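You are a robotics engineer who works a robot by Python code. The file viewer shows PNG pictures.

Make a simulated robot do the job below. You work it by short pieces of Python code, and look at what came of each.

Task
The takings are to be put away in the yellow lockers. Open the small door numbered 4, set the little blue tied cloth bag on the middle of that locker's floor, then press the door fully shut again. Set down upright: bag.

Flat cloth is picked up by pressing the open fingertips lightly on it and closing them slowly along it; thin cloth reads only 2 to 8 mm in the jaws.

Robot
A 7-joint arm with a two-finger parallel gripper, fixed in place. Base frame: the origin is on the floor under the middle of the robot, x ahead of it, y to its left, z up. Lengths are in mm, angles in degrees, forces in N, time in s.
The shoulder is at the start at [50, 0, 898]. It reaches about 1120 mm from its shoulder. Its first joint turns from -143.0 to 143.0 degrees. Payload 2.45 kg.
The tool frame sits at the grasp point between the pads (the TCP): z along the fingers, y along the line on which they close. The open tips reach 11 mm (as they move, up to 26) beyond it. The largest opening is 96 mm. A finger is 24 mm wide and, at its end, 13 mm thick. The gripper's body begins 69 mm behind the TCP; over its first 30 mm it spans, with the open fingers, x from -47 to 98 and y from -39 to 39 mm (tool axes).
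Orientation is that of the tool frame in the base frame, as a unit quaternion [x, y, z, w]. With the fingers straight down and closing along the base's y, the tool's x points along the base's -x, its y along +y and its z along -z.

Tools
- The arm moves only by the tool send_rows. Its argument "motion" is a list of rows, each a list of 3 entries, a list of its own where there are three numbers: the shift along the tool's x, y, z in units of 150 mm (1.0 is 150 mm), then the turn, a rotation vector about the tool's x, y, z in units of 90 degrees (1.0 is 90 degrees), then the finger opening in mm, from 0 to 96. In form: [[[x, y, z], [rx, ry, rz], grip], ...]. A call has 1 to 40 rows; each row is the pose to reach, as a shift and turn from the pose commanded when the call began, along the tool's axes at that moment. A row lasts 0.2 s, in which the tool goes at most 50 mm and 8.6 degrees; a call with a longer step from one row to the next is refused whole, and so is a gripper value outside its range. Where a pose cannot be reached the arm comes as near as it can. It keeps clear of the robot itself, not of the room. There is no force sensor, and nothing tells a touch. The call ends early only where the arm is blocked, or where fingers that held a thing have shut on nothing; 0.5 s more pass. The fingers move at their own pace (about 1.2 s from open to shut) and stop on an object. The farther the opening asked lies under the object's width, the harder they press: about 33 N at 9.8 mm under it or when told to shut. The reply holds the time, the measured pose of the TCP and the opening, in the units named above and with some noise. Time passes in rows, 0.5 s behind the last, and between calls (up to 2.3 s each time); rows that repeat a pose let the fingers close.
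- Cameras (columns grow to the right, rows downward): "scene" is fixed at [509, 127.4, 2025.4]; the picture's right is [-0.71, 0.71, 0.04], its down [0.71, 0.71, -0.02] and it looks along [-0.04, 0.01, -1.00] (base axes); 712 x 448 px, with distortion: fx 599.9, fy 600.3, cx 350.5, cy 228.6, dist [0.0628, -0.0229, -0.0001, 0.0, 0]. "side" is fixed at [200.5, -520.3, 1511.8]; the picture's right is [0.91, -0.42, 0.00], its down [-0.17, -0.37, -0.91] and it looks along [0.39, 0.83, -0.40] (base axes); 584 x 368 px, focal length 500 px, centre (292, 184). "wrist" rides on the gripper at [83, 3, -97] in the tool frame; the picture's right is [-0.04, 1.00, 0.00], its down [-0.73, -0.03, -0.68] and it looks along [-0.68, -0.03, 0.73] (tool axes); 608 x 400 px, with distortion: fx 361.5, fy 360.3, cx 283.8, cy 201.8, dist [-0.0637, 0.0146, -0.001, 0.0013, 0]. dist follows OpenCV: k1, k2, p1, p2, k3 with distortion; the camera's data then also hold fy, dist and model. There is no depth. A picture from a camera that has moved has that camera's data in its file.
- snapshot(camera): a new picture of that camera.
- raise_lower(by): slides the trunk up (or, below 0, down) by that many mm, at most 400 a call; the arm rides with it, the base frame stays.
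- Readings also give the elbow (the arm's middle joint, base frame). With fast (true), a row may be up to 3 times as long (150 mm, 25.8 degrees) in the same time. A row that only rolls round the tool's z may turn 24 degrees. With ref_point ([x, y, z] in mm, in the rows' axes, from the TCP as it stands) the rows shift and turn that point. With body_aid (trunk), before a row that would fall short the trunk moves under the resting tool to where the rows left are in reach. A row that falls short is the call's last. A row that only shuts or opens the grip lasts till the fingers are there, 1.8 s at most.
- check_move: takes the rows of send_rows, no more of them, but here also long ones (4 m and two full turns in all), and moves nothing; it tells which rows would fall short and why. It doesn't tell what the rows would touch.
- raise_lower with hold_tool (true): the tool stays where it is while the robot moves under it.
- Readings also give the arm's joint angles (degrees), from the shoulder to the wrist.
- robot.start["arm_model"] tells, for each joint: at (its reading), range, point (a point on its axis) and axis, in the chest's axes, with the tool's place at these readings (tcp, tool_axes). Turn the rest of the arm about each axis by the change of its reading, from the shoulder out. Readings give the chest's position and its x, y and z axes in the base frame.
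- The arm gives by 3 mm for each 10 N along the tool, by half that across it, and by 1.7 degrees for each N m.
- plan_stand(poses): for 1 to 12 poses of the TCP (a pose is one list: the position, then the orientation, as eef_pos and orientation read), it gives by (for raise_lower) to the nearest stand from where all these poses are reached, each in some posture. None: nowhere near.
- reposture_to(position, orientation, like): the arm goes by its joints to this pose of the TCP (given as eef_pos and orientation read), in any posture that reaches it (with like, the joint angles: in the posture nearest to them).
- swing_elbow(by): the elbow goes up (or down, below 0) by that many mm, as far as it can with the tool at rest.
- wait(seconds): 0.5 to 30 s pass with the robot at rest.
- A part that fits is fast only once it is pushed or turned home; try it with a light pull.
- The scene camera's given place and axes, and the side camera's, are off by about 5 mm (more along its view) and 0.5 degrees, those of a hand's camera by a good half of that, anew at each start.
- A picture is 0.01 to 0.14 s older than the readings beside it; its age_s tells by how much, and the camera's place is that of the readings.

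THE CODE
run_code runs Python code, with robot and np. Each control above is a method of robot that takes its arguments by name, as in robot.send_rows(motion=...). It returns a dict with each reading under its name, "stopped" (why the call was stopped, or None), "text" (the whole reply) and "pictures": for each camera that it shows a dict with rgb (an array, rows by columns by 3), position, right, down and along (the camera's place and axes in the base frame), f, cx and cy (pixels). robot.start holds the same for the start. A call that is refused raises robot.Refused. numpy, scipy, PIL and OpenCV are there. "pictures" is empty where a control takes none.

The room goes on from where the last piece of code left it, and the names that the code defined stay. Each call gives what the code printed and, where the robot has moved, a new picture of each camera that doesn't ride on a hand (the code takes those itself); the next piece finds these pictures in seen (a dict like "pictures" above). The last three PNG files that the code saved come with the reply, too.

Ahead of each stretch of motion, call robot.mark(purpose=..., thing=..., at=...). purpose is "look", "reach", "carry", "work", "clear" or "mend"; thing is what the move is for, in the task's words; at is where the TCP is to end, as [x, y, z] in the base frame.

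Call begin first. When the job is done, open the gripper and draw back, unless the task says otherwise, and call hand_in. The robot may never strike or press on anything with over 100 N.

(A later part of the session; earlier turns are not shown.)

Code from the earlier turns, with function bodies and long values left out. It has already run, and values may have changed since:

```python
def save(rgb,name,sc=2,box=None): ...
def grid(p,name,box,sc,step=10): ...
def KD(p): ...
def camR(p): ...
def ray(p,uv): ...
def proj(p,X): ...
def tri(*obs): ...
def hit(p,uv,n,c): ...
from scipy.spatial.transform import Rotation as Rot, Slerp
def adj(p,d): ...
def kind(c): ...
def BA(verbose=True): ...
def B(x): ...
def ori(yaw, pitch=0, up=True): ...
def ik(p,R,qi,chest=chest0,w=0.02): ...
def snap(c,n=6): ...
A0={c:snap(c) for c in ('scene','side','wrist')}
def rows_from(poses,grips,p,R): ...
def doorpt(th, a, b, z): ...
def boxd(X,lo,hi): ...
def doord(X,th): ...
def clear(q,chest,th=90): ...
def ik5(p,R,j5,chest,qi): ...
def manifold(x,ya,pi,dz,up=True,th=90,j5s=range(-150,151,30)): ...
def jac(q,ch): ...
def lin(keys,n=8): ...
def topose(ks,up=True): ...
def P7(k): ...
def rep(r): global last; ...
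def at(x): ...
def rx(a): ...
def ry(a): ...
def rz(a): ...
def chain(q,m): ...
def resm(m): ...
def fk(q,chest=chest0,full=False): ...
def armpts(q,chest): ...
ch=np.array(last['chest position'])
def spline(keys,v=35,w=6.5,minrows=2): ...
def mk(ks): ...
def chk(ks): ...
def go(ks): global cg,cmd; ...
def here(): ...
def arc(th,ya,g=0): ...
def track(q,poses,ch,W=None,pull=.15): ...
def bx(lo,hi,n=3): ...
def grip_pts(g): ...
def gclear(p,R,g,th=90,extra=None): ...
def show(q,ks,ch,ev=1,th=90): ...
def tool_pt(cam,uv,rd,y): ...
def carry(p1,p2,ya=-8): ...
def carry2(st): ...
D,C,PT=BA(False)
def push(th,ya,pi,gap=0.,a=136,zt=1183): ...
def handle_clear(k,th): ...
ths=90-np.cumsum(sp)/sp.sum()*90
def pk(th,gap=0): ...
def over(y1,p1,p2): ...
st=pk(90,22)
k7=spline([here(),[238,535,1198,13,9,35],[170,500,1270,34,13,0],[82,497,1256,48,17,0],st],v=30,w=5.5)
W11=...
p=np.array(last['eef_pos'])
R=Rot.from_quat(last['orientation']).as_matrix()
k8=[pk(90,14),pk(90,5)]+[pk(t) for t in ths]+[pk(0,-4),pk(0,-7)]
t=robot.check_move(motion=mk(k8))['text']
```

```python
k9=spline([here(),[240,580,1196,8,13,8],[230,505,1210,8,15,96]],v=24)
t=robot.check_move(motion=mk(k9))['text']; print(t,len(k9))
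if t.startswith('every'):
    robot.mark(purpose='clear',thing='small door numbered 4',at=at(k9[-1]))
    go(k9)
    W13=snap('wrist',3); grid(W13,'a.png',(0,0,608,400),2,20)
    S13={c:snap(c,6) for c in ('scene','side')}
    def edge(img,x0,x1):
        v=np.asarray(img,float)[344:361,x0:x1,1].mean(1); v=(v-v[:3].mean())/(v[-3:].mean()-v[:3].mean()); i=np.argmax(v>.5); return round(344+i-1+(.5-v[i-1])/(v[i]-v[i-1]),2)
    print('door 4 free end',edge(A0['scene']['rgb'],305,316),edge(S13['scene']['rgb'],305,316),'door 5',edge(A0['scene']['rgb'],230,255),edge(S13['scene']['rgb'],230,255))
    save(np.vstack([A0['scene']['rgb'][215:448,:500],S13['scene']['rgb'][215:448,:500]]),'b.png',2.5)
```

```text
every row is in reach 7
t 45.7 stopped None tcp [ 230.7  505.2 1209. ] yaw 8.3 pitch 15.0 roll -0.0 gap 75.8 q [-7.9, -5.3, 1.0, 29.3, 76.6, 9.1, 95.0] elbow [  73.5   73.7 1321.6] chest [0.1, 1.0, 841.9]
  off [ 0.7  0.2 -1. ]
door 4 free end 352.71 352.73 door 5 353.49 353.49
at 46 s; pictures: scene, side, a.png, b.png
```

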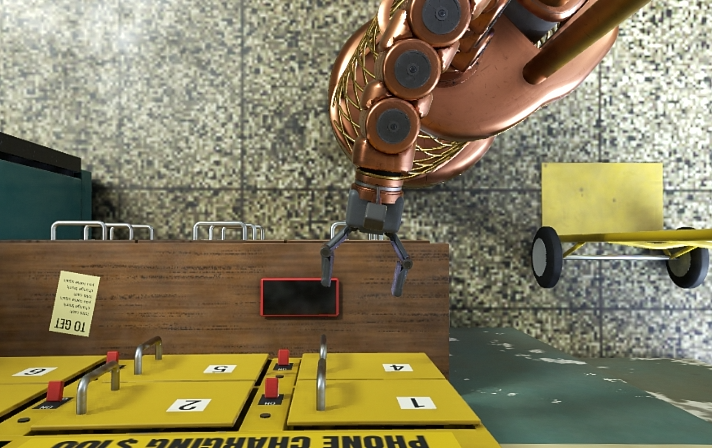

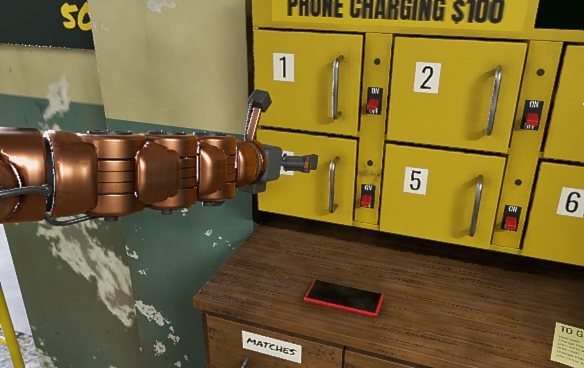

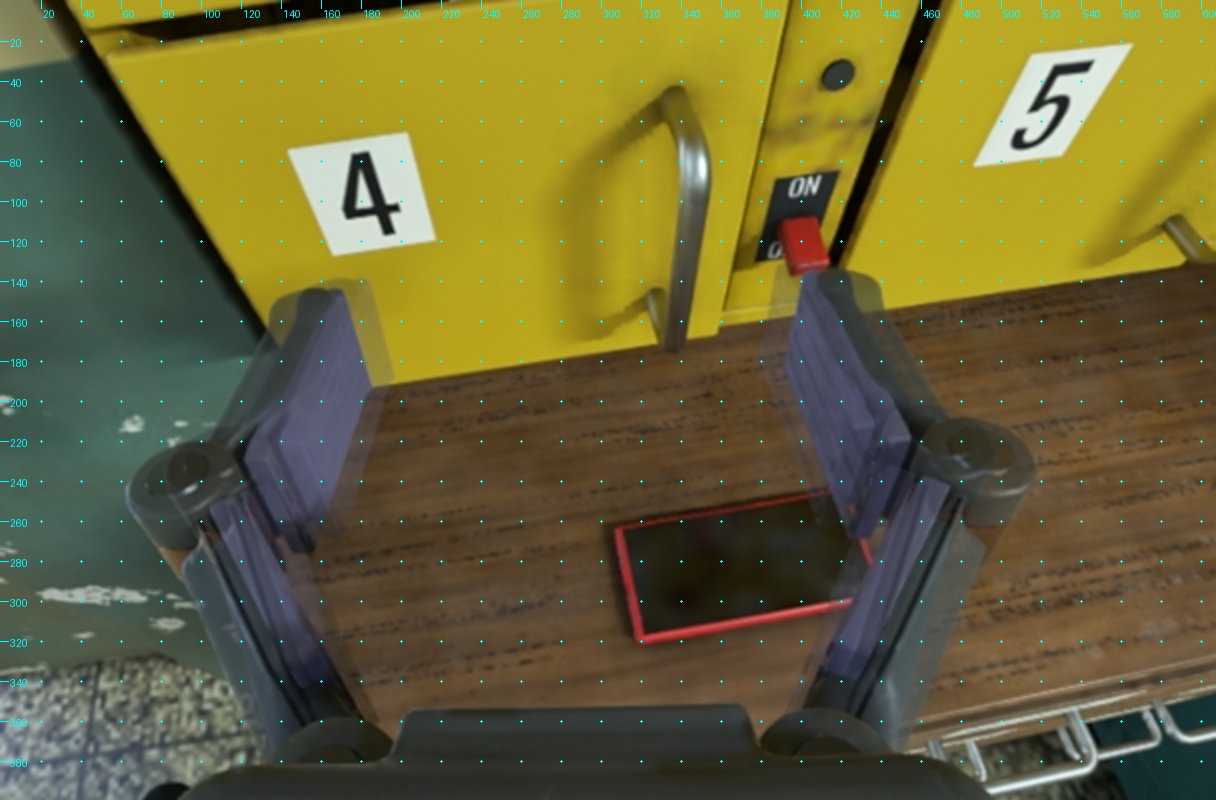

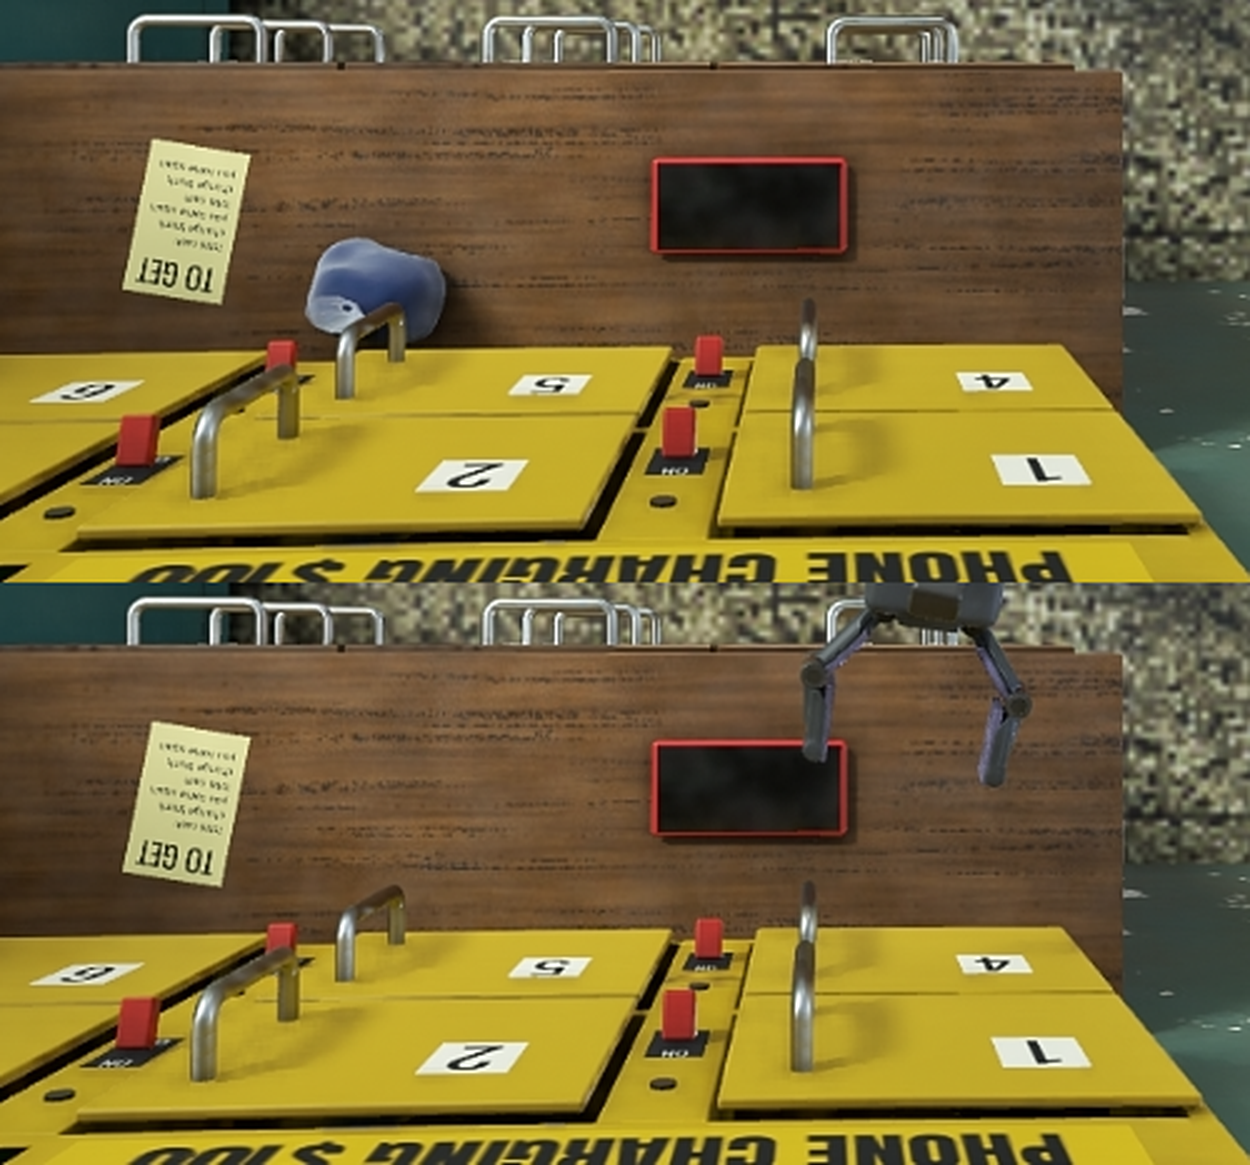

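Request:
hand_in()

```text
Handed in.
```

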